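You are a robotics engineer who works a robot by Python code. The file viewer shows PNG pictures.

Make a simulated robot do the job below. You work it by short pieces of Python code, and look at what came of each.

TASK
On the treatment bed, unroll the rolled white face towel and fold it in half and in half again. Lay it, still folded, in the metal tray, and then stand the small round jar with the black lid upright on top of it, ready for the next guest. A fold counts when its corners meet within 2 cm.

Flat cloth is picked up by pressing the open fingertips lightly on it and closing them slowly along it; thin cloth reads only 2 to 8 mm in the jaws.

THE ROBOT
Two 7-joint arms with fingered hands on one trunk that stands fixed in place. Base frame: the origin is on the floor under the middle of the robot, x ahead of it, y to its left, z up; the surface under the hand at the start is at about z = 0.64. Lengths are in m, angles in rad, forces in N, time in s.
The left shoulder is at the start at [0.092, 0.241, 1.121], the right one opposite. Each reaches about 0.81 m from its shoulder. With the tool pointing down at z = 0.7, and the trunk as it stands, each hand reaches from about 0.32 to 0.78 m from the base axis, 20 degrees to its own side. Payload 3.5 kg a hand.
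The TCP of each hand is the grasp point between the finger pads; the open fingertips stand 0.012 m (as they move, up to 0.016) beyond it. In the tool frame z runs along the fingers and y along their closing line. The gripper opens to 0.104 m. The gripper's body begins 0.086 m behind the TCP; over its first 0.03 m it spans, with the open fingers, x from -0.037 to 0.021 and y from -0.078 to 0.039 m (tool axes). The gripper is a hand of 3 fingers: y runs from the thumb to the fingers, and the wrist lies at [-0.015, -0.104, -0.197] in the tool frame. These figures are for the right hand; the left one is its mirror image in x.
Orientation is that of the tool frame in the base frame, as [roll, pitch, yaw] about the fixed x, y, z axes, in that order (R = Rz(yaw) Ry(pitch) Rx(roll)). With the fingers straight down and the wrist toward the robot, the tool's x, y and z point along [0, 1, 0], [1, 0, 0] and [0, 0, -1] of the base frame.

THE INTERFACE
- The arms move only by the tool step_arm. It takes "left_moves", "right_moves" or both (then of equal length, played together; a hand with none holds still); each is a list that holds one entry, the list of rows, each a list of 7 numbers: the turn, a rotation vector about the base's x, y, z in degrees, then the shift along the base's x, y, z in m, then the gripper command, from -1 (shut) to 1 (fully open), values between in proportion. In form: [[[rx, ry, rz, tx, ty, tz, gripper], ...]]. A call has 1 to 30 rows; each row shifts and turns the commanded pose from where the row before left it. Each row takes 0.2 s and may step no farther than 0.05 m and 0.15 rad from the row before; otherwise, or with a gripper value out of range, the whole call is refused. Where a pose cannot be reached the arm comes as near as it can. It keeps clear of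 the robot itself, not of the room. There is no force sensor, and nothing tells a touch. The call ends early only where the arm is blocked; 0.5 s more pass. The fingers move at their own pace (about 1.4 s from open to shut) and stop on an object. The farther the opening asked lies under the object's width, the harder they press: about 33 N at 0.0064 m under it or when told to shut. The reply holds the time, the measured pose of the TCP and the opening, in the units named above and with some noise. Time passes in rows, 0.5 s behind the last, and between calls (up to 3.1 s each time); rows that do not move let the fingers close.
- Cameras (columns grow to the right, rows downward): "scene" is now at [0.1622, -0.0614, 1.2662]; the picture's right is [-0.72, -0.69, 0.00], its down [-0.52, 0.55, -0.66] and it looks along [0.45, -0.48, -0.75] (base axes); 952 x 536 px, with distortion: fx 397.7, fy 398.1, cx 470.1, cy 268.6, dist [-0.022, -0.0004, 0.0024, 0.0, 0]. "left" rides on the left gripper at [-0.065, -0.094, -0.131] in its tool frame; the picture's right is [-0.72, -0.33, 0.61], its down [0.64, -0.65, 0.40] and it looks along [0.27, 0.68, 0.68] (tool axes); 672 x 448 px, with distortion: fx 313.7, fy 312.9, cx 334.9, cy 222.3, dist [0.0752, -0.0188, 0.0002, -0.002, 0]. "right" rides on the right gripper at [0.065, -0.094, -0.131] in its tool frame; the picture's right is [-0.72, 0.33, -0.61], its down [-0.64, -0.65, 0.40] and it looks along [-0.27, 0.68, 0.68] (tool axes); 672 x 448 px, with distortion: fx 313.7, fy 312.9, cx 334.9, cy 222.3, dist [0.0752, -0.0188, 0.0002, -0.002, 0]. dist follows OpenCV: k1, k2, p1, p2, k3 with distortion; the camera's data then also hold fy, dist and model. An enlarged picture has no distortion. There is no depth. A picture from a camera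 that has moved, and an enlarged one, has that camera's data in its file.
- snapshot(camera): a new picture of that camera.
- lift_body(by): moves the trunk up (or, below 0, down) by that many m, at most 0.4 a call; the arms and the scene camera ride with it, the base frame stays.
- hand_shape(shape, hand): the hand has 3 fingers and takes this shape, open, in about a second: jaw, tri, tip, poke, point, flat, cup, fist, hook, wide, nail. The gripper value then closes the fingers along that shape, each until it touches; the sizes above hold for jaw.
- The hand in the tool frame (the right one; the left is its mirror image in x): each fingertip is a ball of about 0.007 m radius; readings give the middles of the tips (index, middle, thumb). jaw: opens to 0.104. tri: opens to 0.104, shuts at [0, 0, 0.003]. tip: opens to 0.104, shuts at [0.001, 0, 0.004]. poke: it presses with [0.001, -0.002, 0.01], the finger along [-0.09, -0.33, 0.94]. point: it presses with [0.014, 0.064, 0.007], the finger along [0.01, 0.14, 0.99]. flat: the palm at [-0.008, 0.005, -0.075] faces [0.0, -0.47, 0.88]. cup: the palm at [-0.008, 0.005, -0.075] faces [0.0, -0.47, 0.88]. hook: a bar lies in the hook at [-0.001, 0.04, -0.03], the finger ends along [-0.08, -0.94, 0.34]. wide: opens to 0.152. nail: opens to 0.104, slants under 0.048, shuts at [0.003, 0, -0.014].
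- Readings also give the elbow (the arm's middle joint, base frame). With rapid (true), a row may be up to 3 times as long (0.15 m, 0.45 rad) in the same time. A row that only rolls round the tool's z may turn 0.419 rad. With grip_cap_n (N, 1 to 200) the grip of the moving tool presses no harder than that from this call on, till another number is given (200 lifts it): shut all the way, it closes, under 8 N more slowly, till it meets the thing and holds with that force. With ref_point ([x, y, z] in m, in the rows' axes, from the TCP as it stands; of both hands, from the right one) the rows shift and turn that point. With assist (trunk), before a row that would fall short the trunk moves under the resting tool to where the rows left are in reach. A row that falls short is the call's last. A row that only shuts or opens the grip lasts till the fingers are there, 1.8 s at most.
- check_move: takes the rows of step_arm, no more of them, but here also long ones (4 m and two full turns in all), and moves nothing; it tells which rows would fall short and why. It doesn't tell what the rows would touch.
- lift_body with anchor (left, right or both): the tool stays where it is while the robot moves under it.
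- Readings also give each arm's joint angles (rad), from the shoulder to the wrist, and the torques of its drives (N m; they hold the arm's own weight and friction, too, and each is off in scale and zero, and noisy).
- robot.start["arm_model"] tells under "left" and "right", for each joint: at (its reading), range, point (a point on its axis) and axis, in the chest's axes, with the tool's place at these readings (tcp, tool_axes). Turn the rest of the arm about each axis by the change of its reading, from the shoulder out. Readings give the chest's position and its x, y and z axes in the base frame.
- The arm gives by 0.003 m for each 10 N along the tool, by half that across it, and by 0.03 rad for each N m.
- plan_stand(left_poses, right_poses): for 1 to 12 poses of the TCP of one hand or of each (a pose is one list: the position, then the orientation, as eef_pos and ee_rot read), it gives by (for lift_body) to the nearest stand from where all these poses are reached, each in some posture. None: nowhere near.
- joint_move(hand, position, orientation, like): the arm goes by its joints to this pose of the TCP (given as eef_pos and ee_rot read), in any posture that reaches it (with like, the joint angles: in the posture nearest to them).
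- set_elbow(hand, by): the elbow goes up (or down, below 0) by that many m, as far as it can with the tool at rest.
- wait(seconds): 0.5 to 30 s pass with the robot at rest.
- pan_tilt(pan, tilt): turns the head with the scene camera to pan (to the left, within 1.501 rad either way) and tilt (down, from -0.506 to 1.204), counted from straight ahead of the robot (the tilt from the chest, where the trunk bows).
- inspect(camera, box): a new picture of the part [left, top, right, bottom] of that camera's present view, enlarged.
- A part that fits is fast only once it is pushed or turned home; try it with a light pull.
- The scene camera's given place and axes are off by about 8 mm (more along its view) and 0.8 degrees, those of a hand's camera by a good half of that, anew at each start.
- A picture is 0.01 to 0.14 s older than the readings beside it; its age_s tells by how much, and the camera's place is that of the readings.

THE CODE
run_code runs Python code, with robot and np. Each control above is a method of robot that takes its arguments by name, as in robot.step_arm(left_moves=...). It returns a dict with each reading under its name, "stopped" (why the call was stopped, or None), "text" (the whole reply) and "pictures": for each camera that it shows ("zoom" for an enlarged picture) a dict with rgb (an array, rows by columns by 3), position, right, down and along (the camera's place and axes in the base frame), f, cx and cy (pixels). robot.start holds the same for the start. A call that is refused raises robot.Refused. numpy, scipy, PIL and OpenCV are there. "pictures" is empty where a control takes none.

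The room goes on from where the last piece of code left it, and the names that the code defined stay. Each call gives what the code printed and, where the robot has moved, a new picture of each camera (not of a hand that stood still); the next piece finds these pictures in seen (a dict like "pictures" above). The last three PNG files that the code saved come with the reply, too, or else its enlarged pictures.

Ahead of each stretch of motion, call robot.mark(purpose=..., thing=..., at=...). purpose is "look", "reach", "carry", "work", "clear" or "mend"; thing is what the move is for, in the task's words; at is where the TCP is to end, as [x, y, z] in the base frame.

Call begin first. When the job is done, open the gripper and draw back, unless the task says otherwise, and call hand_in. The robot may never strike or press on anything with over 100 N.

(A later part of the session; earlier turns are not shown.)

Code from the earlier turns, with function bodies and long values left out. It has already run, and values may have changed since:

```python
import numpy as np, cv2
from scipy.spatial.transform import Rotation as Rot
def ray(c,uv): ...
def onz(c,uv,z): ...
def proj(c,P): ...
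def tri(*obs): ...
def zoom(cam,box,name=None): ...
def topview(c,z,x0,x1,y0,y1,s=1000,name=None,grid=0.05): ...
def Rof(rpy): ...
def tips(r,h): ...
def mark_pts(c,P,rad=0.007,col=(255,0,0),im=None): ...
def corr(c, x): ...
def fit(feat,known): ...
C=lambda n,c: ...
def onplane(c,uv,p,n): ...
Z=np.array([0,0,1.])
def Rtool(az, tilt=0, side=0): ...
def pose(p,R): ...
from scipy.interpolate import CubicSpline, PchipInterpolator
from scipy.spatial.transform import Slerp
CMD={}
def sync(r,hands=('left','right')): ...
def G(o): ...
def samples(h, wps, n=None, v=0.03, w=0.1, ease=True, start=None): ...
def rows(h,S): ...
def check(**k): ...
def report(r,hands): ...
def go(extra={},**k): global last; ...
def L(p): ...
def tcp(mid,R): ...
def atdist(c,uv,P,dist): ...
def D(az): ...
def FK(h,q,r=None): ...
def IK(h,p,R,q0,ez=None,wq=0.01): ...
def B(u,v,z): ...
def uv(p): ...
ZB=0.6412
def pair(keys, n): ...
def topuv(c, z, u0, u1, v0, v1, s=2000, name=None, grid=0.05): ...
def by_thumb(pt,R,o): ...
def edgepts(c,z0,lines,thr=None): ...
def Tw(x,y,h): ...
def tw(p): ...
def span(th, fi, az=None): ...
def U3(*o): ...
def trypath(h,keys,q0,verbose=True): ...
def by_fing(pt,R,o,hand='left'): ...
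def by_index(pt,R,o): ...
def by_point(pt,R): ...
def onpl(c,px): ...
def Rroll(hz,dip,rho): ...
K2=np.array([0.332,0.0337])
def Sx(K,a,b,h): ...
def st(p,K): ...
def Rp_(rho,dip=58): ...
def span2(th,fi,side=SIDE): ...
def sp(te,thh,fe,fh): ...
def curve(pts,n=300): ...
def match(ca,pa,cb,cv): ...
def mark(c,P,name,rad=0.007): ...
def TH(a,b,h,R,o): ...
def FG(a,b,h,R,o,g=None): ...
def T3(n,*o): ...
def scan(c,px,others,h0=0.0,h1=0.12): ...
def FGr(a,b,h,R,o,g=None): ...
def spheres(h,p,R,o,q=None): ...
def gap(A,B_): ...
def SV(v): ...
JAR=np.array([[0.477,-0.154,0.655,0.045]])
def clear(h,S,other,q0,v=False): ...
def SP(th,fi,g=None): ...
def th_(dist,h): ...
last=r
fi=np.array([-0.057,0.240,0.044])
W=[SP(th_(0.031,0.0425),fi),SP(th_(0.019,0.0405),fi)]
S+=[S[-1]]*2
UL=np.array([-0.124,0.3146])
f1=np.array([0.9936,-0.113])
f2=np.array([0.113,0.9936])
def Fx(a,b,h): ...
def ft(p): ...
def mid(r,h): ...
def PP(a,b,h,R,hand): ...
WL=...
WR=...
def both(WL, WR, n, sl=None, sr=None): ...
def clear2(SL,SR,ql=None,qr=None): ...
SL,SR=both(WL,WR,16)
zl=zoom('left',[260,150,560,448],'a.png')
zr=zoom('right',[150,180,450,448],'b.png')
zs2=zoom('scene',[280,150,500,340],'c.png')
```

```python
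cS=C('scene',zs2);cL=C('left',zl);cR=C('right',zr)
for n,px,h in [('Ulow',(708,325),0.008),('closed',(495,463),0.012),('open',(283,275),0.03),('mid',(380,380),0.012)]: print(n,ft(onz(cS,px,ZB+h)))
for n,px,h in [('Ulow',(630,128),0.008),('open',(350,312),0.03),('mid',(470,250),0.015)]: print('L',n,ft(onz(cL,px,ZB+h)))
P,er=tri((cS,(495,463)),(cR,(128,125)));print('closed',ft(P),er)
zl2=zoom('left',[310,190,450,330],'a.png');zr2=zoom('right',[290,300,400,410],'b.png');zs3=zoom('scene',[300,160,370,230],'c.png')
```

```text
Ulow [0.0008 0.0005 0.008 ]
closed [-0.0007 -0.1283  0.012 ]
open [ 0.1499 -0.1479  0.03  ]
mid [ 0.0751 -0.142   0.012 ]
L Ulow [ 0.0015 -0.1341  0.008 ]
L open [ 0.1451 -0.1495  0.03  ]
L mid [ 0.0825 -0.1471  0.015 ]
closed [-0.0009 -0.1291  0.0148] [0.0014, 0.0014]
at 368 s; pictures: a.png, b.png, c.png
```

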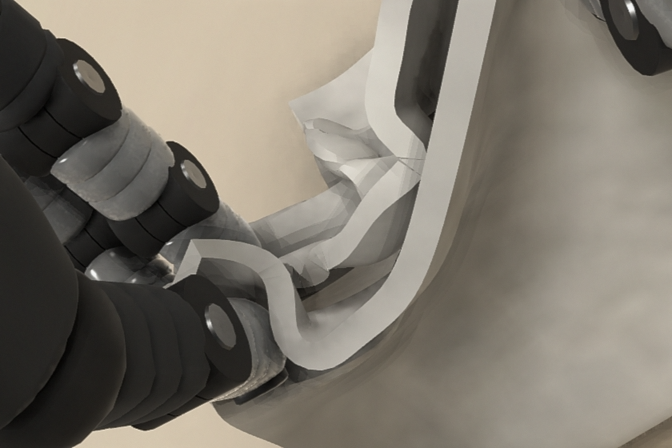

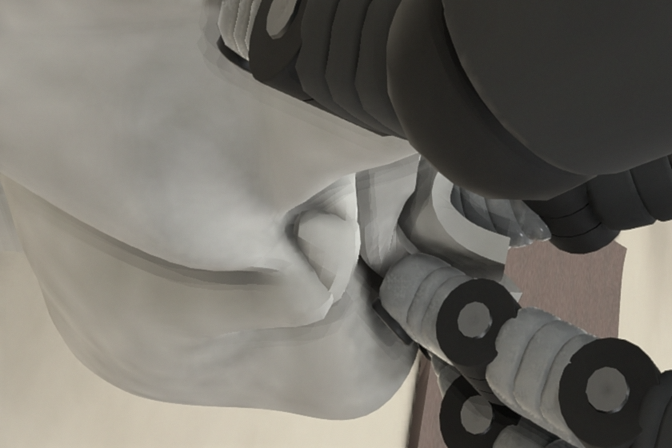

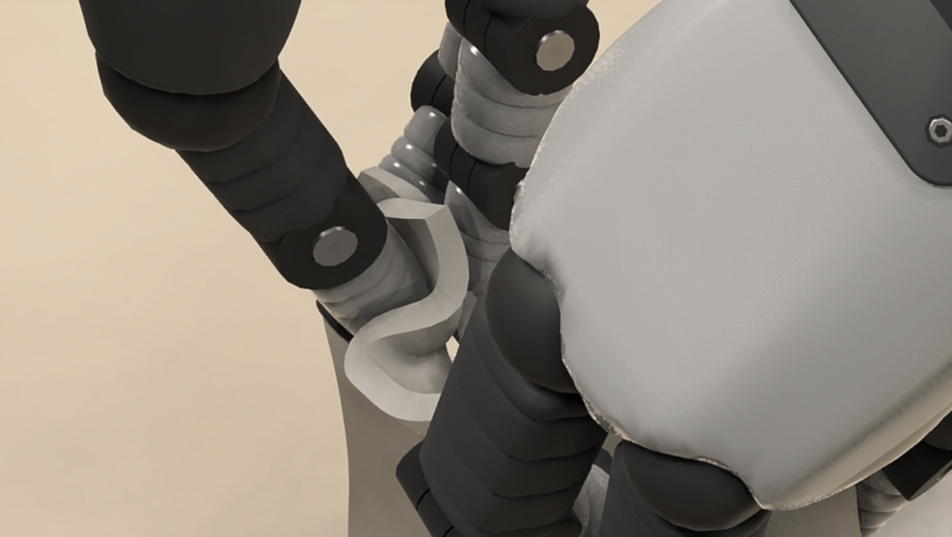

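```python
WL=[PP(0.119,-0.097,0.130,Rtool(-50,-1,6),'left'),PP(0.121,-0.060,0.108,Rtool(-42,-3,4),'left'),PP(0.122,-0.032,0.076,Rtool(-35,-5,2),'left'),PP(0.122,-0.020,0.050,Rtool(-31,-7,0),'left')]
WR=[PP(0.018,-0.097,0.132,Rtool(108,10,-24),'right'),PP(0.019,-0.060,0.109,Rtool(97,21,-16),'right'),PP(0.020,-0.033,0.077,Rtool(86,32,-7),'right'),PP(0.020,-0.021,0.050,Rtool(79,39,0),'right')]
SL,SR=both(WL,WR,16)
ql,qr=clear2(SL,SR)
SL2,SR2=both([PP(0.122,-0.016,0.031,Rtool(-30,-8,0),'left')],[PP(0.020,-0.018,0.031,Rtool(78,40,0),'right')],4,SL[-1],SR[-1])
clear2(SL2,SR2,ql,qr)
r=check(left=SL+SL2,right=SR+SR2)
if 'every row' in r['text']:
    robot.mark(purpose='work',thing='second fold of the towel',at=list(map(float,SL2[-1][0])))
    r=go(left=SL,right=SR)
    print(ft(mid(last,'left')),ft(mid(last,'right')))
    zl=zoom('left',[260,150,560,448],'a.png');zr=zoom('right',[150,180,450,448],'b.png');zs2=zoom('scene',[310,170,500,330],'c.png')
```

```text
right q [ 1.44  0.74 -1.07  1.4   2.38 -0.85 -1.35] err 0.0000 jar 0.076 low 0.071
gap other 0.030 at row 5 spheres (38, 19) jar 0.201 low 0.125 q end [ 1.91 -0.12 -1.28  0.66  1.14 -1.15  0.23] err 0.0000
right q [ 1.39  0.72 -1.05  1.37  2.4  -0.84 -1.42] err 0.0000 jar 0.065 low 0.050
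gap other 0.047 at row 1 spheres (38, 9) jar 0.190 low 0.105 q end [ 1.89 -0.18 -1.29  0.54  1.14 -1.11  0.2 ] err 0.0000
every row is in reach
left fingertips at the last pose, as now bent (base frame): [[0.754, -0.058, 0.669], [0.763, -0.044, 0.67], [0.743, -0.045, 0.673]]
right fingertips at the last pose, as now bent (base frame): [[0.658, -0.087, 0.678], [0.674, -0.09, 0.679], [0.663, -0.102, 0.668]]
left pos [ 0.7521 -0.0469  0.6951] err mm [-2.7  0.9 -0.6] rot err [-0.2  0.  -0.5] open 0.0001 
   q [1.948, -0.089, -1.421, 0.709, 1.265, -1.098, 0.267] tau [15.05, 0.65, 5.3, 0.47, 0.08, 0.61, -0.35] elbow [0.4769, 0.1857, 0.8971]
right pos [ 0.6595 -0.0945  0.6939] err mm [-0.4 -0.4 -0. ] rot err [-0.  -0.3 -0.1] open 0.0072 
   q [1.429, 0.735, -1.056, 1.405, 2.368, -0.848, -1.347] tau [13.73, 2.66, 5.97, 2.21, 0.66, 0.13, 0.12] elbow [0.3839, -0.4232, 0.7938]
t 371.9 stopped None chest [0.1605, 0.0003, 0.9258] []
[ 0.1211 -0.0243  0.0503] [ 0.0216 -0.0192  0.0519]
at 372 s; pictures: scene, right, left, a.png, b.png, c.png
```

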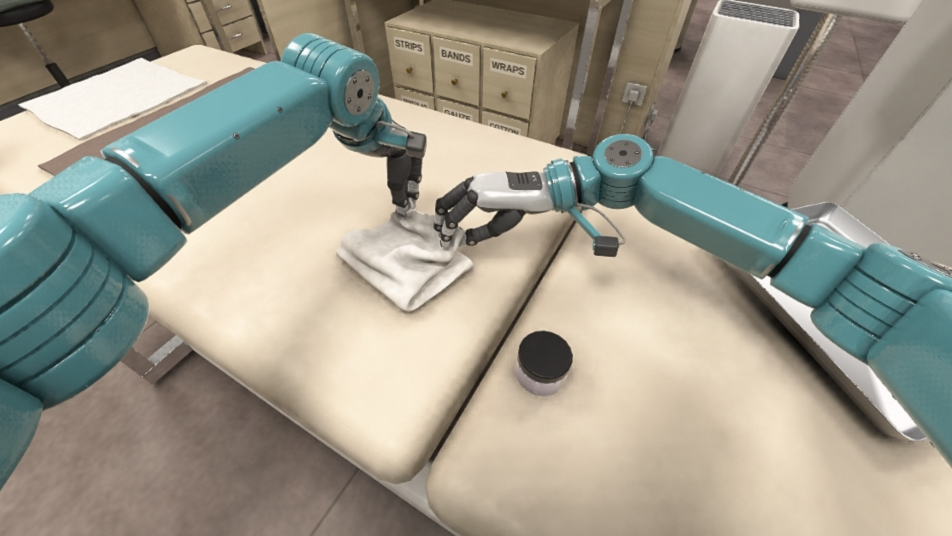

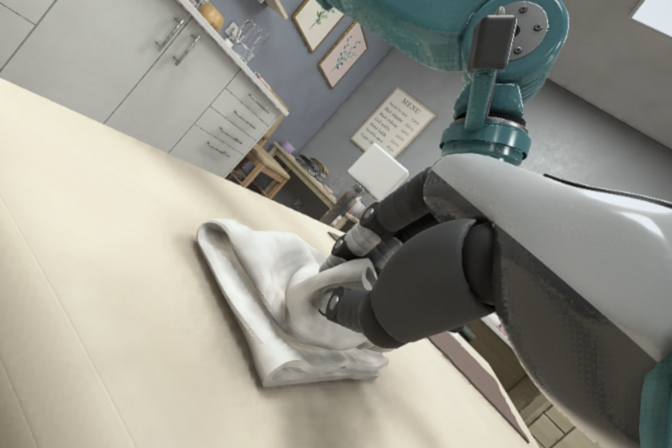

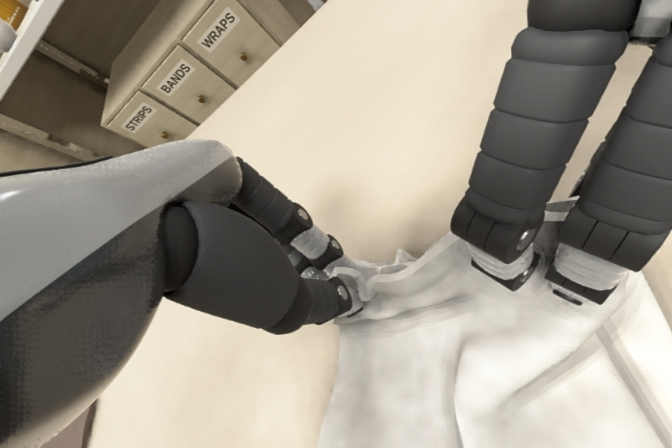

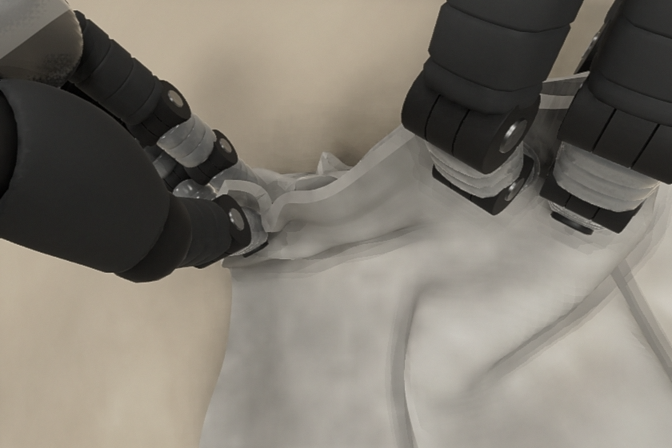

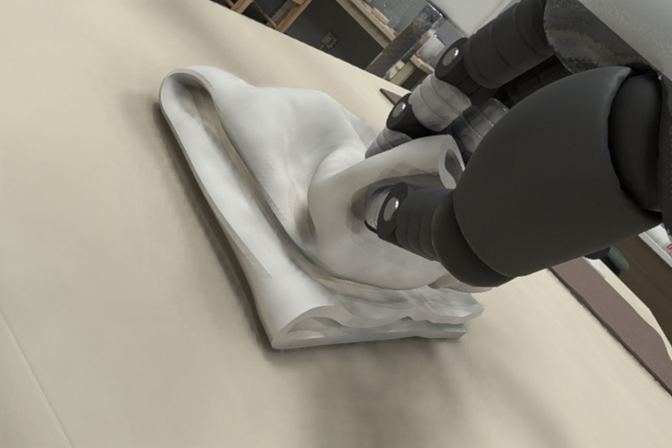

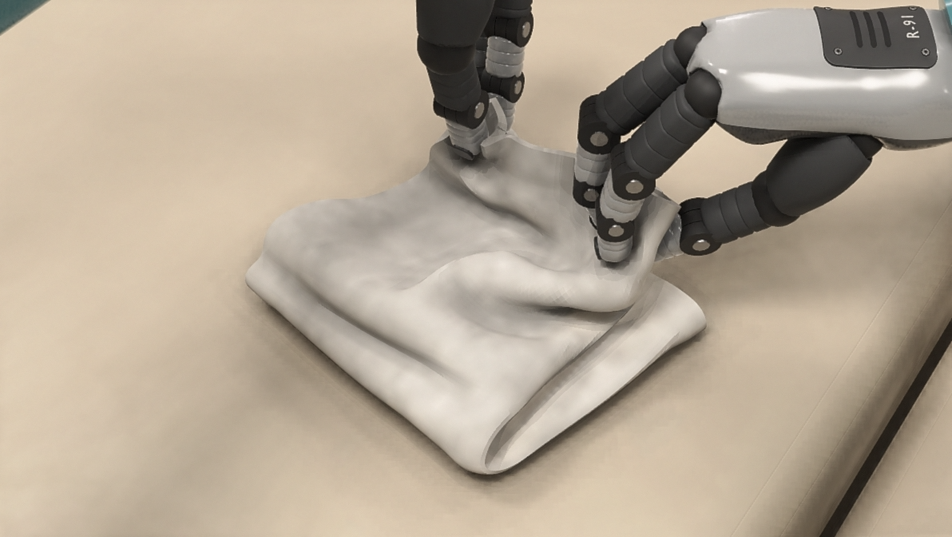

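```python
cS=C('scene',zs2);cL=C('left',zl);cR=C('right',zr)
for n,px,h in [('Ulow',(702,322),0.008),('closed',(490,466),0.010),('open',(250,275),0.010),('mid',(350,365),0.008),('hump',(490,258),0.04)]: print(n,ft(onz(cS,px,ZB+h)))
for n,px,h in [('Ulow',(275,340),0.008),('K1',(465,333),0.003),('K3',(480,312),0.0145),('closed',(168,90),0.012)]: print('R',n,ft(onz(cR,px,ZB+h)))
zr2=zoom('right',[250,320,400,400],'a.png');zs3=zoom('scene',[380,180,450,250],'b.png');zl2=zoom('left',[310,220,450,330],'c.png')
```

```text
Ulow [-0.001  -0.0006  0.008 ]
closed [-0.0038 -0.1112  0.01  ]
open [ 0.147  -0.1297  0.01  ]
mid [ 0.0765 -0.1239  0.008 ]
hump [ 0.0605 -0.0609  0.04  ]
R Ulow [-0.0039  0.004   0.008 ]
R K1 [0.1459 0.0026 0.003 ]
R K3 [ 0.15   -0.0007  0.0145]
R closed [-0.0059 -0.1028  0.012 ]
at 372 s; pictures: a.png, b.png, c.png
```

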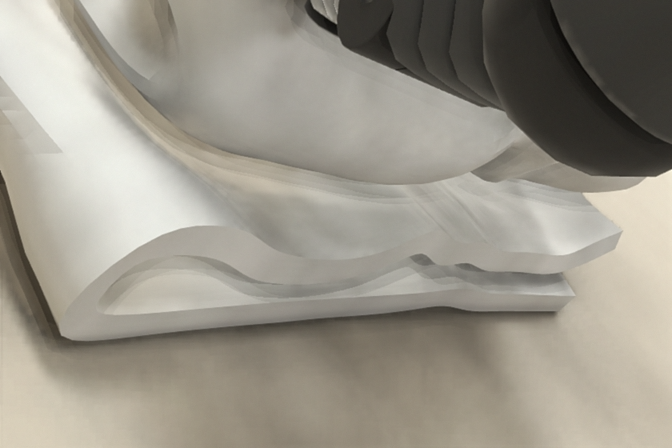

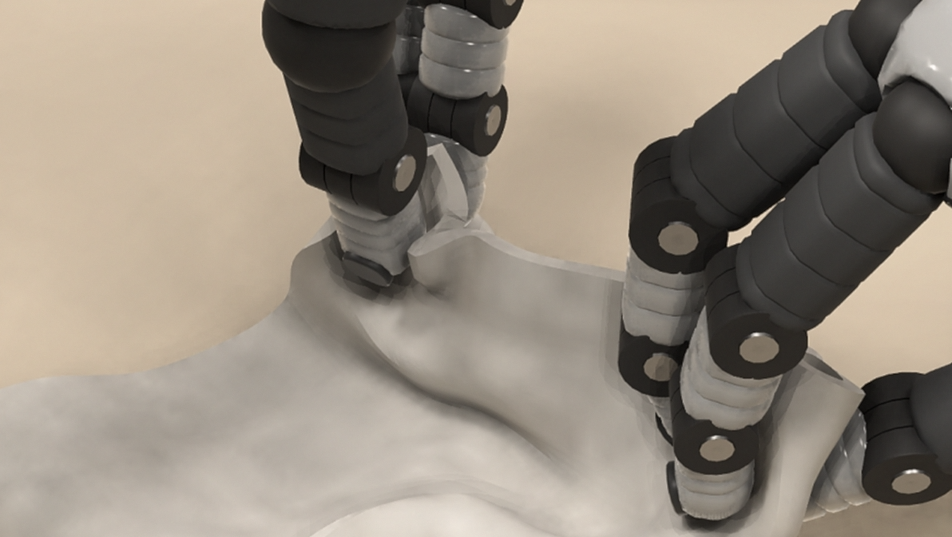

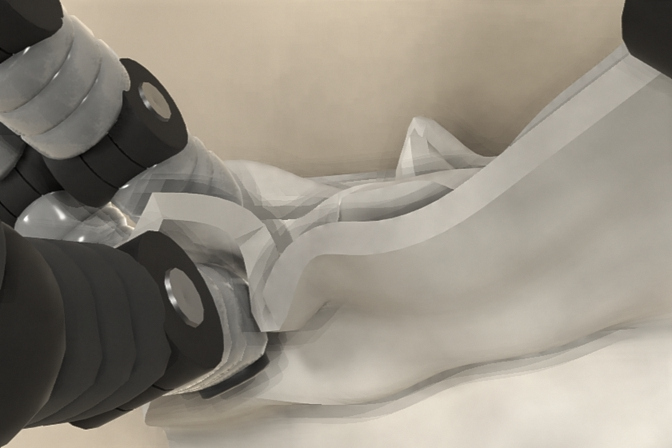

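```python
RL=Rtool(-30,-7,0)
SL2,SR2=both([PP(0.125,-0.016,0.0295,RL,'left')],[PP(0.019,-0.019,0.029,Rtool(78,40,0),'right')],5)
clear2(SL2,SR2)
r=go(left=SL2,right=SR2)
print(ft(mid(last,'left')),ft(mid(last,'right')),[ft(p) for p in tips(last,'left')])
zr2=zoom('right',[250,300,420,410],'a.png');zs3=zoom('scene',[330,190,490,320],'b.png');zl2=zoom('left',[290,200,470,350],'c.png')
```

```text
right q [ 1.37  0.72 -1.04  1.38  2.39 -0.84 -1.41] err 0.0000 jar 0.063 low 0.048
gap other 0.047 at row 0 spheres (38, 9) jar 0.190 low 0.104 q end [ 1.92 -0.15 -1.43  0.58  1.26 -1.06  0.23] err 0.0000
left pos [ 0.7564 -0.0495  0.6737] err mm [-2.9  0.5 -1.5] rot err [-0.3  0.1 -0.5] open 0.0001 
   q [1.915, -0.129, -1.421, 0.625, 1.253, -1.058, 0.243] tau [15.69, 0.47, 4.48, 0.55, -0.16, 0.56, -0.28] elbow [0.4696, 0.1744, 0.8874]
right pos [ 0.6603 -0.0984  0.6723] err mm [ 0.5 -2.  -0.6] rot err [ 0.1 -0.   0.2] open 0.0073 
   q [1.384, 0.721, -1.056, 1.367, 2.41, -0.843, -1.429] tau [12.22, 2.11, 5.82, 2.11, 0.65, -0.14, 0.08] elbow [0.3805, -0.4208, 0.7799]
t 373.4 stopped None chest [0.1603, 0.0003, 0.926] []
[ 0.1236 -0.02    0.0289] [ 0.0208 -0.0156  0.0306] [array([ 0.1221, -0.0095,  0.0275]), array([ 0.1364, -0.0182,  0.0286]), array([ 0.1181, -0.0261,  0.0298])]
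at 373 s; pictures: scene, right, left, a.png, b.png, c.png
```

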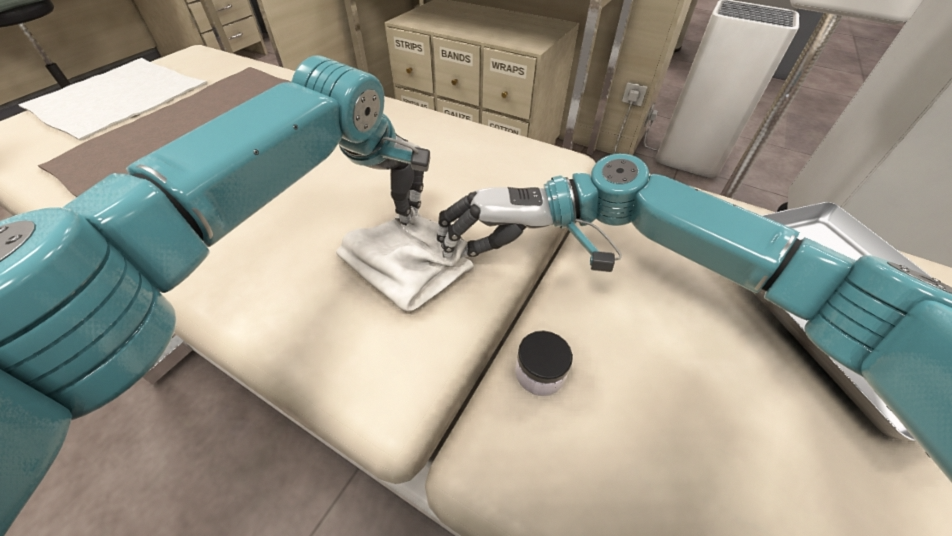

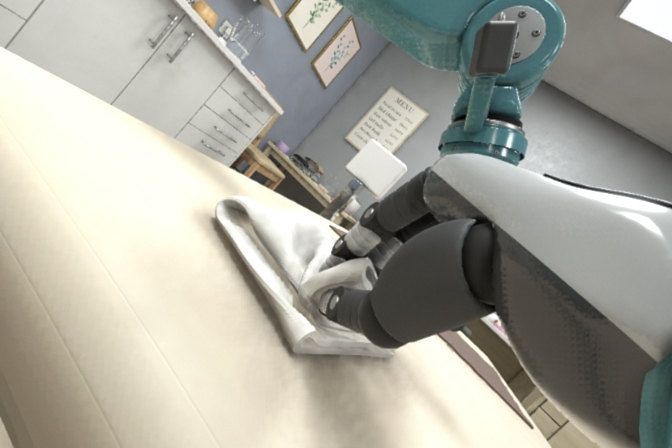

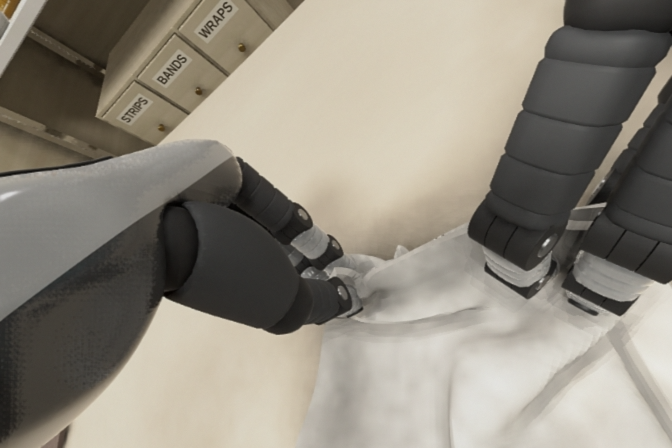

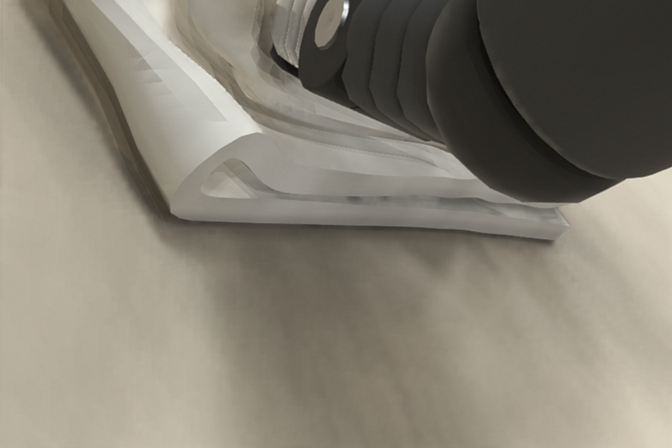

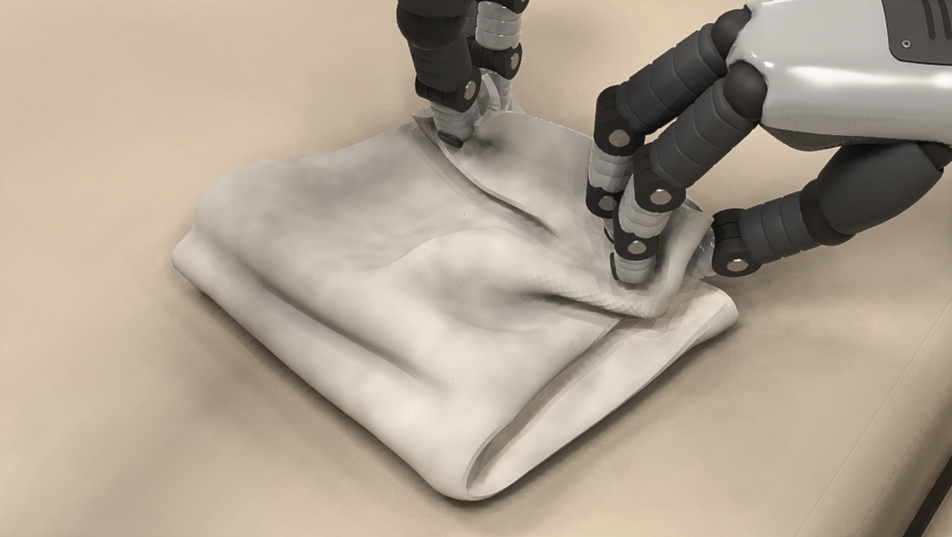

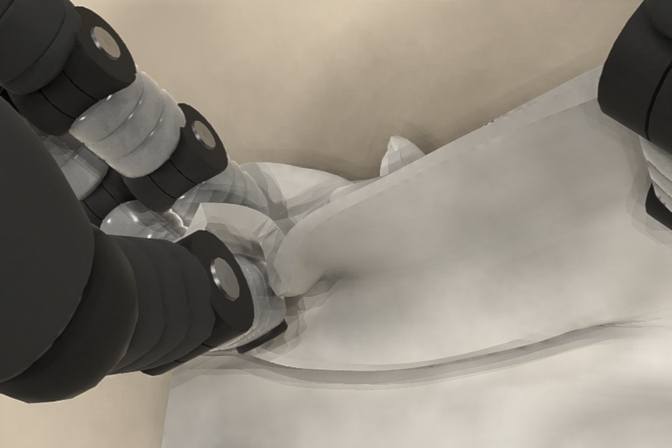

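```python
RU2=Rtool(78,40,0)
SL2,SR2=both([PP(0.127,-0.013,0.034,RL,'left'),PP(0.129,-0.010,0.029,RL,'left')],[PP(0.021,-0.017,0.033,RU2,'right'),PP(0.021,-0.016,0.029,RU2,'right')],5)
pL=SL2[-1][0];th=pL+RL@np.array([0,-0.0095,0.003])
R2=Rtool(-30,-2,0)
SL3=samples('left',[(by_thumb(th,R2,0.034),R2,G(0.034))],n=5,start=(pL,RL,G(0.005)))
SR3=[SR2[-1]]*5
r=check(left=SL2+SL3,right=SR2+SR3)
if 'every row' in r['text']:
    r=go(left=SL2+SL3,right=SR2+SR3)
    print(ft(mid(last,'right')),[ft(p) for p in tips(last,'left')])
    zr2=zoom('right',[250,300,420,410],'a.png');zs3=zoom('scene',[330,190,490,320],'b.png');zl2=zoom('left',[290,220,450,370],'c.png')
```

```text
every row is in reach
left fingertips at the last pose, as now bent (base frame): [[0.775, -0.067, 0.668], [0.785, -0.053, 0.669], [0.764, -0.054, 0.67]]
right fingertips at the last pose, as now bent (base frame): [[0.659, -0.089, 0.676], [0.676, -0.09, 0.677], [0.665, -0.104, 0.668]]
left pos [ 0.7755 -0.0605  0.6726] err mm [-2.4  0.2 -2.4] rot err [ 0.1  0.2 -0.6] open 0.0338 
   q [1.904, -0.173, -1.407, 0.539, 1.229, -0.956, 0.208] tau [15.55, 0.39, 4.01, 1.23, 0.06, 0.47, -0.25] elbow [0.4681, 0.1602, 0.886]
right pos [ 0.6638 -0.0988  0.6738] err mm [ 0.8 -0.7  0.9] rot err [0.  0.1 0. ] open 0.0073 
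   q [1.388, 0.716, -1.051, 1.349, 2.407, -0.855, -1.431] tau [12.93, 3.01, 5.89, 2.44, 0.69, 0.08, 0.08] elbow [0.3831, -0.4209, 0.7844]
t 375.9 stopped None chest [0.1604, 0.0002, 0.9259] []
[ 0.0238 -0.0137  0.032 ] [array([0.1455, 0.0264, 0.0265]), array([0.159 , 0.0163, 0.0271]), array([ 0.1234, -0.0191,  0.0294])]
at 376 s; pictures: scene, left, a.png, b.png, c.png
```

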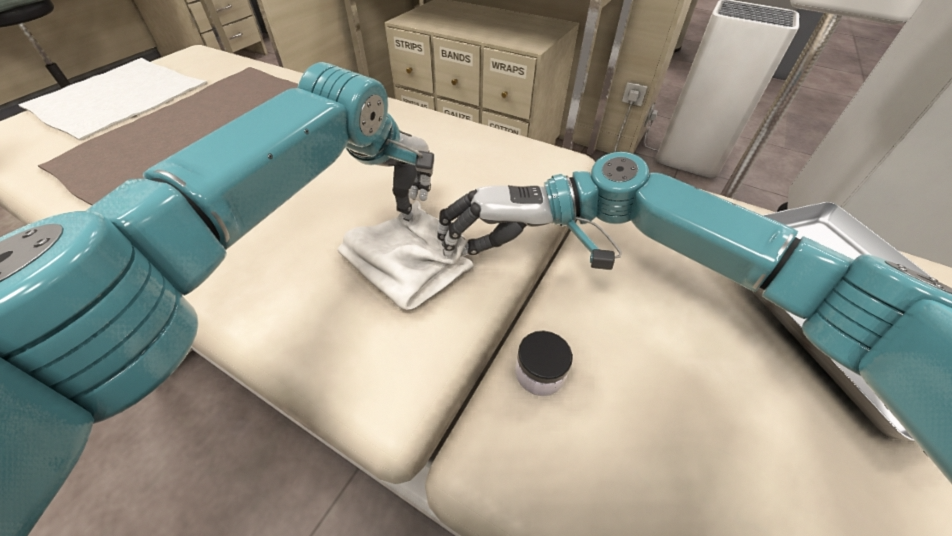

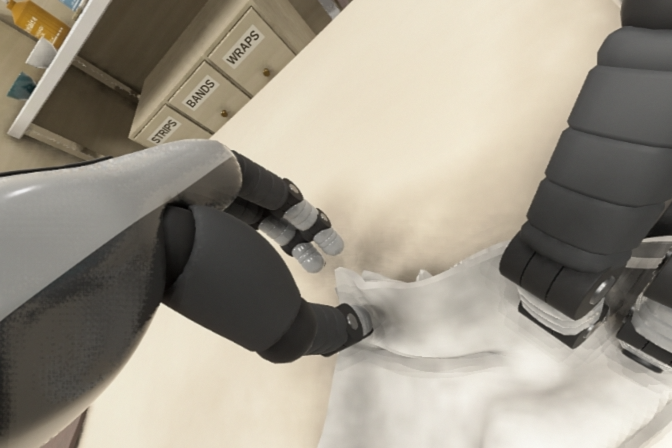

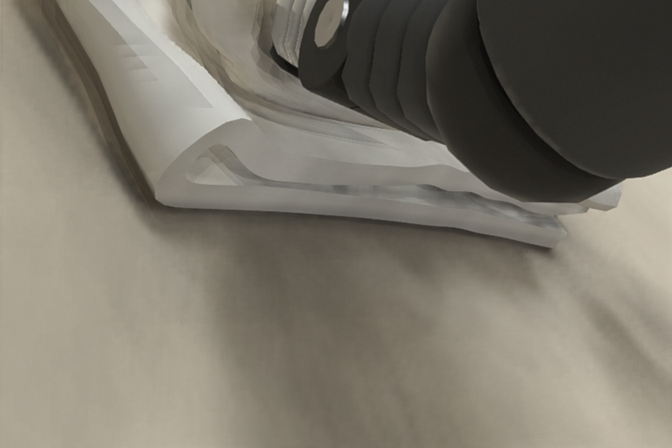

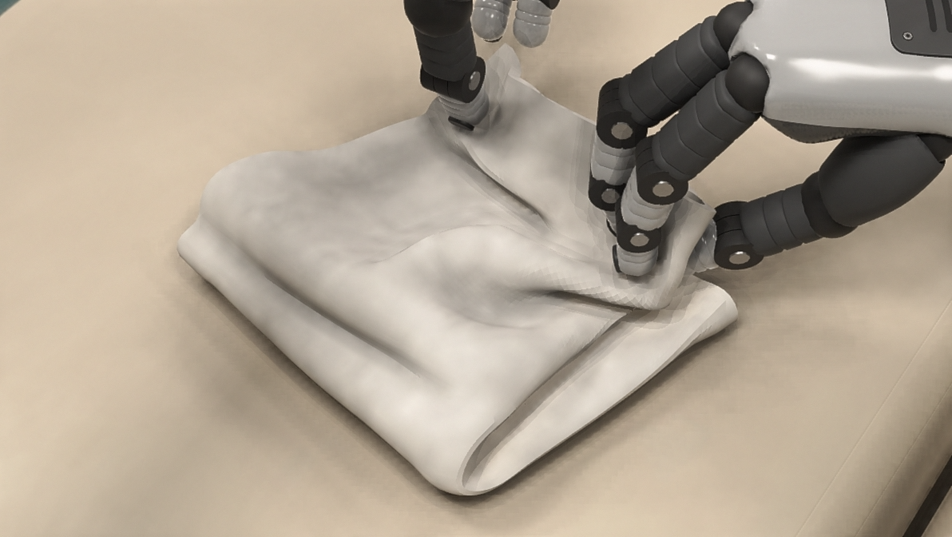

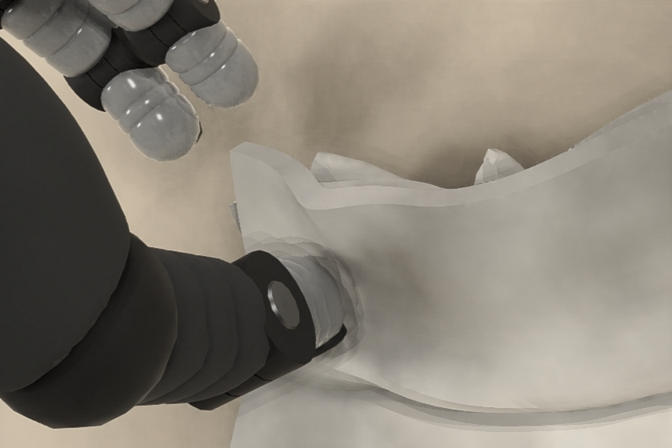

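```python
def FF(a,b,h,R,o,g=None): return (by_fing(Fx(a,b,h),R,o)+np.array([0.0025,-0.0005,0.0012]),R,G(o) if g is None else g)
AR=spheres('right',CMD['right'][0],CMD['right'][1],0.007,np.array(last['right_joint angles']))
Rq=Rtool(-64,-8,0)
pL,RL_,gL=CMD['left']
W=[(pL+0.025*Z,RL_,G(0.034)),FF(0.085,-0.06,0.068,Rtool(-50,-6,0),0.040),FF(0.028,-0.078,0.052,Rq,0.045)]
S=samples('left',W,n=13)
print(max(np.linalg.norm(r_[:3]) for r_ in rows('left',S)))
q=clear('left',S,AR,last['left_joint angles'])
clear('left',samples('left',[FF(0.024,-0.075,0.030,Rq,0.045),FF(0.024,-0.135,0.030,Rq,0.045)],n=8,start=S[-1]),AR,q)
r=check(left=S)
```

```text
3.7001197059903244
gap other 0.008 at row 12 spheres (5, 5) jar 0.147 low 0.112 q end [ 1.89  0.3  -1.38  1.48  1.4  -1.2   0.04] err 0.0000
gap other 0.002 at row 1 spheres (5, 4) jar 0.137 low 0.110 q end [ 1.83  0.49 -1.4   1.71  1.37 -1.17  0.09] err 0.0000
every row is in reach
left fingertips at the last pose, as now bent (base frame): [[0.631, -0.037, 0.694], [0.647, -0.029, 0.694], [0.616, 0.01, 0.702]]
at 376 s; pictures: scene
```

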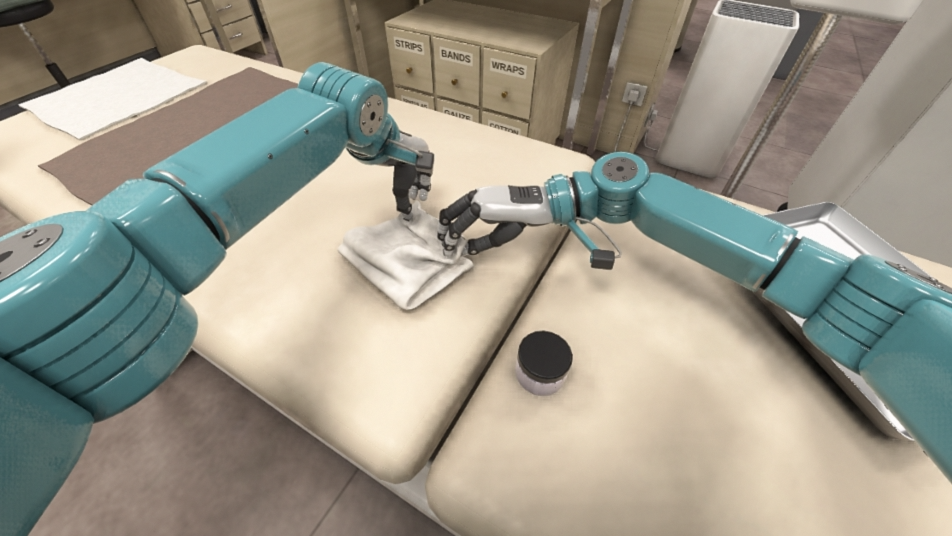

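```python
Rq=Rtool(-64,12,0)
def PC(a,b,h,R,o=0.004): return (tcp(Fx(a,b,h),R)+np.array([0.0025,-0.0005,0.001]),R,G(o))
W=[(pL+0.025*Z,RL_,G(0.032)),PC(0.085,-0.07,0.068,Rtool(-48,5,0),0.016),PC(0.026,-0.086,0.052,Rq)]
S=samples('left',W,n=14)
print(max(np.linalg.norm(r_[:3]) for r_ in rows('left',S)))
q=clear('left',S,AR,last['left_joint angles'])
clear('left',samples('left',[PC(0.024,-0.082,0.030,Rq),PC(0.024,-0.135,0.030,Rq)],n=8,start=S[-1]),AR,q)
r=check(left=S)
if 'every row' in r['text']:
    robot.mark(purpose='mend',thing='crease of the second fold',at=list(map(float,S[-1][0])))
    r=go(left=S)
    print([ft(p) for p in tips(last,'left')])
    zr2=zoom('right',[200,180,420,400],'a.png');zs3=zoom('scene',[330,190,490,320],'b.png');zl2=zoom('left',[200,120,460,400],'c.png')
```

```text
3.6200223336380515
gap other 0.024 at row 13 spheres (4, 5) jar 0.148 low 0.112 q end [ 1.76  0.45 -1.36  1.65  1.29 -0.82  0.06] err 0.0000
gap other 0.016 at row 2 spheres (5, 4) jar 0.142 low 0.107 q end [ 1.7   0.61 -1.37  1.81  1.26 -0.78  0.06] err 0.0000
every row is in reach
left fingertips at the last pose, as now bent (base frame): [[0.641, -0.055, 0.697], [0.656, -0.048, 0.697], [0.625, -0.009, 0.688]]
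left pos [ 0.635  -0.0315  0.6975] err mm [-3.7 -0.5 -0.1] rot err [ 0.1  0.4 -0.5] open 0.0093 
   q [1.778, 0.461, -1.395, 1.656, 1.311, -0.799, 0.058] tau [13.36, 0.02, 7.79, 0.82, 0.21, 0.71, -0.25] elbow [0.4538, 0.3489, 0.8526]
t 379.2 stopped None chest [0.1603, 0.0003, 0.9261] []
[array([ 0.0176, -0.0774,  0.0558]), array([ 0.0347, -0.074 ,  0.0558]), array([ 0.0231, -0.0962,  0.0512])]
at 379 s; pictures: scene, left, a.png, b.png, c.png
```

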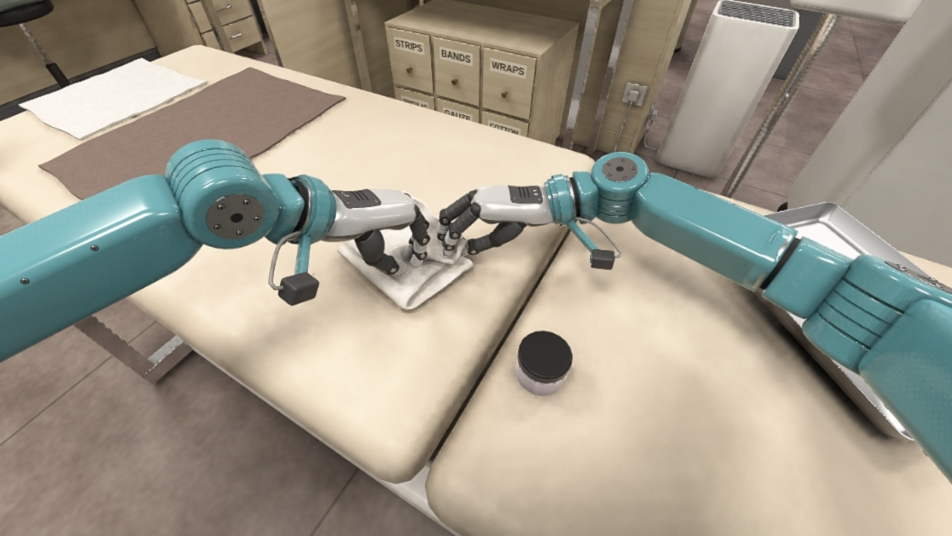

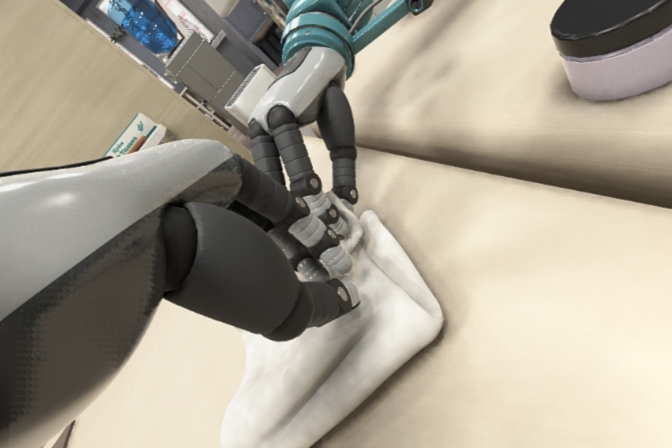

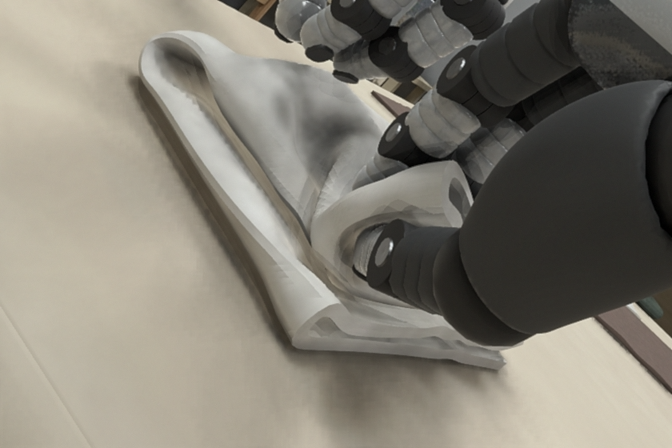

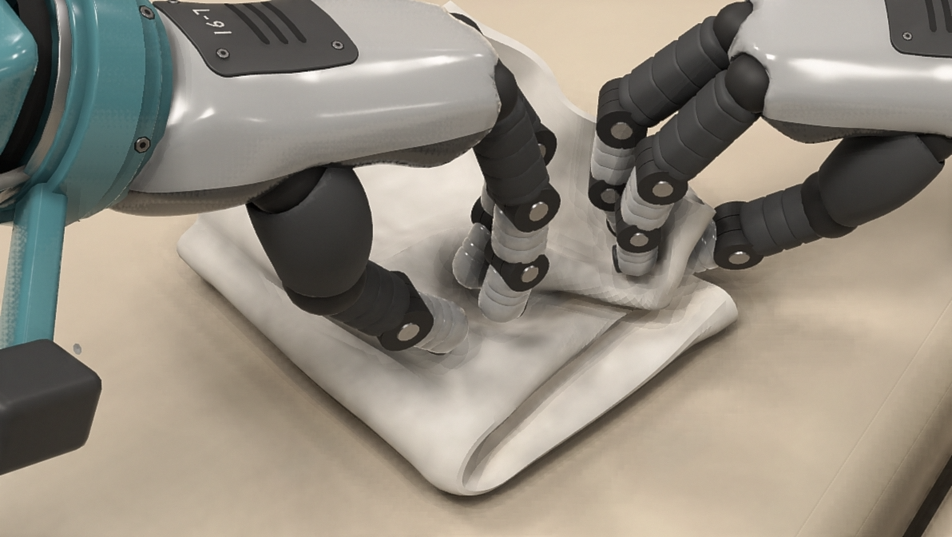

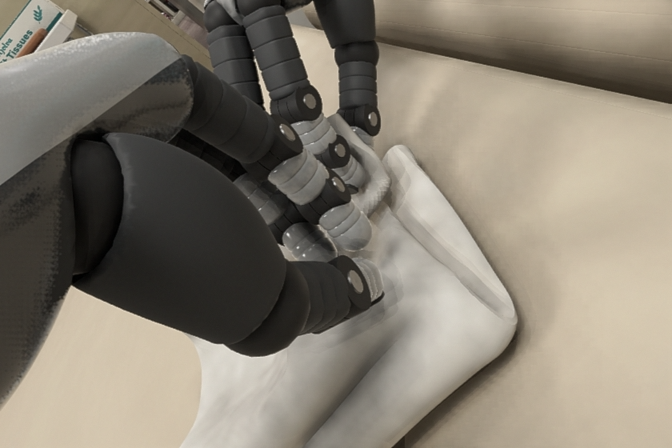

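```python
import inspect as _ins
from PIL import Image
zs=C('scene',zoom('scene',[330,190,490,320],'s.png'))
zl=C('left',robot.snapshot(camera='left')['pictures']['left']);Image.fromarray(zl['rgb']).save('l.png')
zr=C('right',robot.snapshot(camera='right')['pictures']['right']);Image.fromarray(zr['rgb']).save('r.png')
print(zs['rgb'].shape)
for h in ['left','right']:
    print(h,[np.round(ft(t),4) for t in tips(last,h)])
```

```text
(537, 952, 3)
left [array([ 0.0176, -0.0774,  0.0558]), array([ 0.0347, -0.074 ,  0.0558]), array([ 0.0231, -0.0962,  0.0512])]
right [array([ 0.0204, -0.0233,  0.0368]), array([ 0.0362, -0.0153,  0.0371]), array([ 0.0192, -0.0083,  0.0273])]
at 379 s; pictures: s.png, l.png, r.png
```

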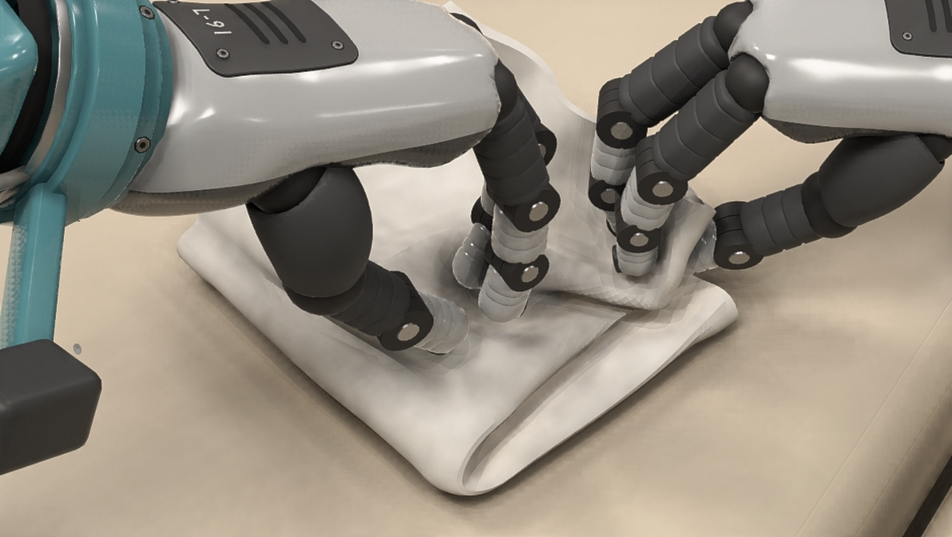

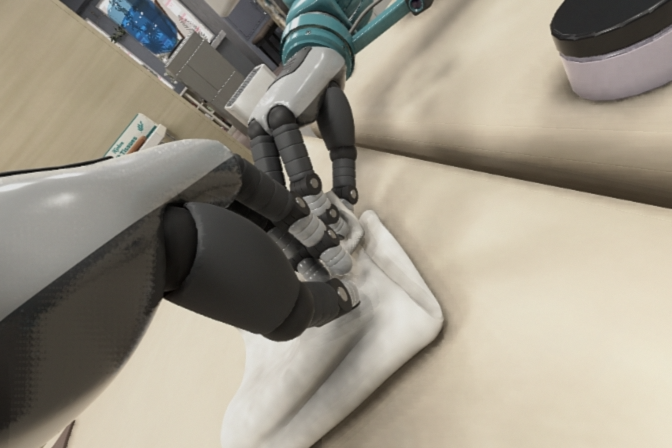

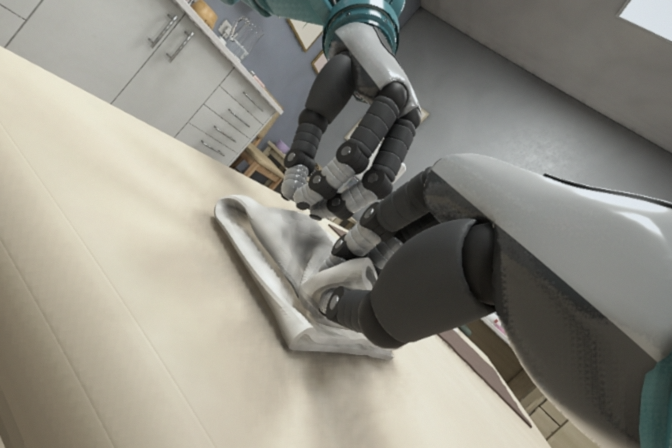

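```python
z1=C('scene',zoom('scene',[395,190,475,290],'s.png'))
z2=C('right',zoom('right',[200,180,420,370],'r.png'))
z3=C('left',zoom('left',[210,170,460,448],'l.png'))
```

```text
at 379 s; pictures: s.png, r.png, l.png
```

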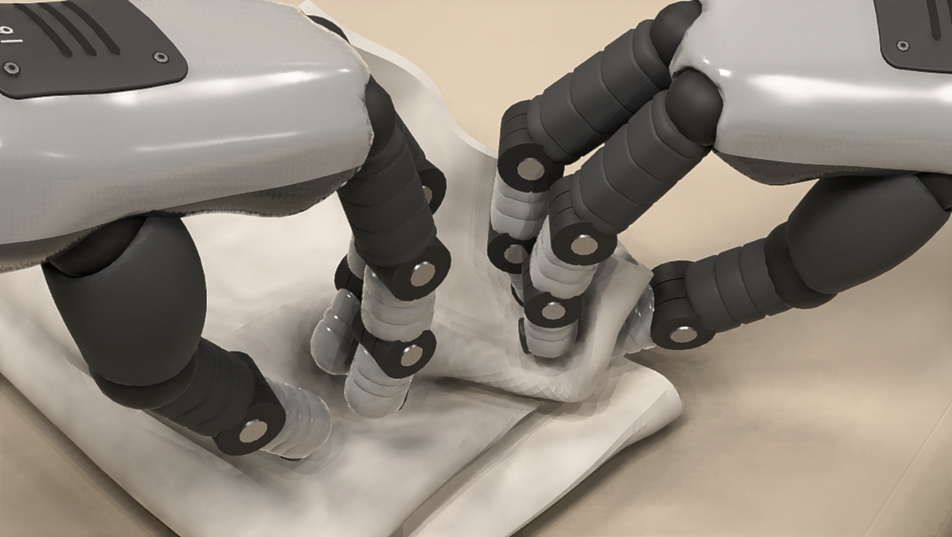

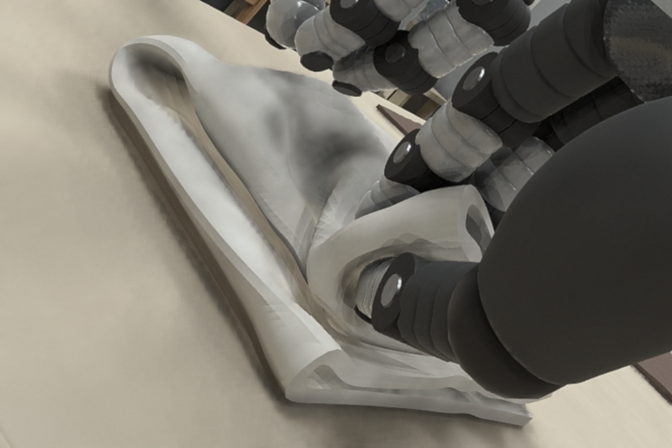

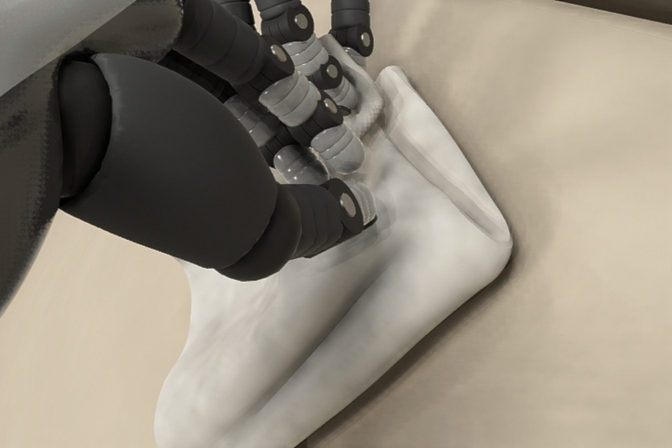

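```python
def F3(n,*o):
    P,er=tri(*o);print(n,np.round(ft(P),4),er);return P
F3('Ulow',(z1,(678,415)),(z2,(292,398)),(z3,(392,68)))
F3('closed',(zs,(470,488)),(z2,(122,52)),(z3,(508,245)))
for px in [(535,410),(500,428),(450,465),(410,520)]:
    print(px,scan(z1,px,[(z2,curve([(190,90),(205,140),(235,190),(275,245),(305,285),(330,315),(370,345)]))],0,0.05)[1],np.round(ft(scan(z1,px,[(z2,curve([(190,90),(205,140),(235,190),(275,245),(305,285),(330,315),(370,345)]))],0,0.05)[0]),4))
for px in [(420,380),(500,392),(570,400),(600,370),(620,320),(650,272)]:
    a=scan(z1,px,[(z2,curve([(325,235),(310,270),(320,300),(345,325)]))],0,0.06);b=scan(z1,px,[(z2,curve([(312,262),(335,230),(400,205),(470,186)]))],0,0.06)
    print(px,np.round(ft(a[0]),4),a[1],np.round(ft(b[0]),4),b[1])
z2b=C('right',zoom('right',[280,240,400,360],'r.png'))
```

```text
Ulow [0.0012 0.0031 0.0035] [0.0022, 0.001, 0.0029]
closed [-0.0016 -0.113   0.0102] [0.0021, 0.0016, 0.0026]
(535, 410) 0.0001 [ 0.0216 -0.0297  0.0095]
(500, 428) 0.0002 [ 0.0238 -0.0397  0.008 ]
(450, 465) 0.0001 [ 0.0225 -0.057   0.008 ]
(410, 520) 0.0001 [ 0.0103 -0.0782  0.0145]
(420, 380) [ 0.0468 -0.0476  0.0135] 0.0005 [ 0.048  -0.0469  0.012 ] 0.0001
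(500, 392) [ 0.0348 -0.031   0.0065] 0.0 [ 0.0296 -0.0346  0.0135] 0.0001
(570, 400) [ 0.014  -0.0239  0.0155] 0.0007 [ 0.013  -0.0247  0.017 ] 0.0011
(600, 370) [ 0.0184 -0.0101  0.0135] 0.0001 [ 0.0061 -0.0199  0.0305] 0.0002
(620, 320) [ 0.0213 -0.0005  0.0235] 0.0123 [ 0.006  -0.0132  0.044 ] 0.0001
(650, 272) [0.0203 0.0092 0.0355] 0.0249 [ 0.0043 -0.0047  0.0565] 0.0002
at 379 s; pictures: r.png
```

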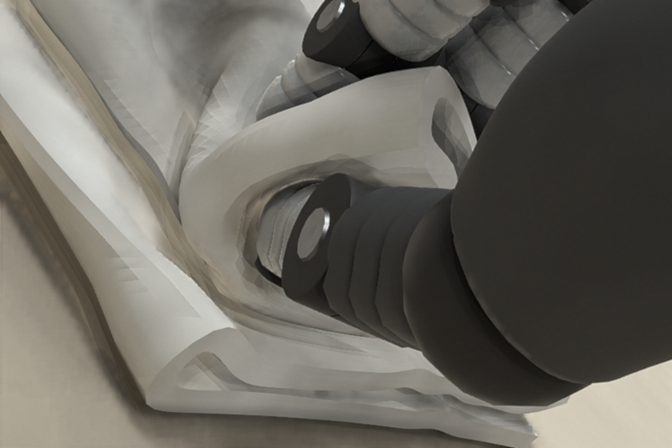

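```python
robot.mark(purpose='work',thing='face towel: roll the second crease back to the middle',at=list(map(float,PC(0.022,-0.112,0.027,Rq)[0])))
WR=[PP(0.011,-0.015,0.026,RU2,'right'),PP(0.009,-0.015,0.0175,RU2,'right')]
WL=[PC(0.024,-0.083,0.044,Rq),PC(0.023,-0.082,0.031,Rq)]
SL,SR=both(WL,WR,7)
SL2=samples('left',[PC(0.022,-0.097,0.029,Rq),PC(0.021,-0.112,0.027,Rq)],n=8,start=SL[-1])
SL=SL+SL2;SR=SR+[SR[-1]]*len(SL2)
clear2(SL,SR)
r=check(left=SL,right=SR)
if 'every row' in r['text']:
    r=go(left=SL,right=SR)
    for h in ['left','right']:
        print(h,[np.round(ft(t),4) for t in tips(last,h)])
    z1=C('scene',zoom('scene',[330,190,490,320],'s.png'))
    z2=C('right',zoom('right',[180,160,420,370],'r.png'))
    z3=C('left',zoom('left',[210,150,480,448],'l.png'))
```

```text
right q [ 1.35  0.74 -1.04  1.39  2.42 -0.84 -1.46] err 0.0000 jar 0.060 low 0.036
gap other 0.021 at row 6 spheres (5, 5) jar 0.141 low 0.104 q end [ 1.73  0.54 -1.41  1.74  1.25 -0.76  0.08] err 0.0000
every row is in reach
left fingertips at the last pose, as now bent (base frame): [[0.618, -0.021, 0.67], [0.634, -0.015, 0.67], [0.615, -0.001, 0.667]]
right fingertips at the last pose, as now bent (base frame): [[0.649, -0.095, 0.665], [0.666, -0.097, 0.666], [0.655, -0.11, 0.656]]
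left pos [ 0.6196 -0.0092  0.673 ] err mm [-3.   0.8  0.4] rot err [ 0.1  0.4 -0.5] open 0.0042 
   q [1.717, 0.543, -1.401, 1.745, 1.257, -0.77, 0.072] tau [12.92, 0.91, 7.65, 1.29, 0.27, 0.63, -0.27] elbow [0.4387, 0.3733, 0.837]
right pos [ 0.6535 -0.1052  0.6625] err mm [ 0.8 -0.8  1.1] rot err [0.1 0.  0.2] open 0.0073 
   q [1.342, 0.74, -1.031, 1.379, 2.41, -0.852, -1.454] tau [11.8, 3.17, 4.97, 2.01, 0.39, -0.04, 0.05] elbow [0.3725, -0.4262, 0.775]
t 382.7 stopped None chest [0.1601, 0.0003, 0.9262] []
left [array([ 0.0146, -0.1041,  0.0295]), array([ 0.0321, -0.1025,  0.0315]), array([ 0.0211, -0.1227,  0.0271])]
right [array([ 0.0084, -0.0221,  0.0254]), array([ 0.0241, -0.0142,  0.0257]), array([ 0.0071, -0.007 ,  0.0159])]
at 383 s; pictures: scene, right, left, s.png, r.png, l.png
```

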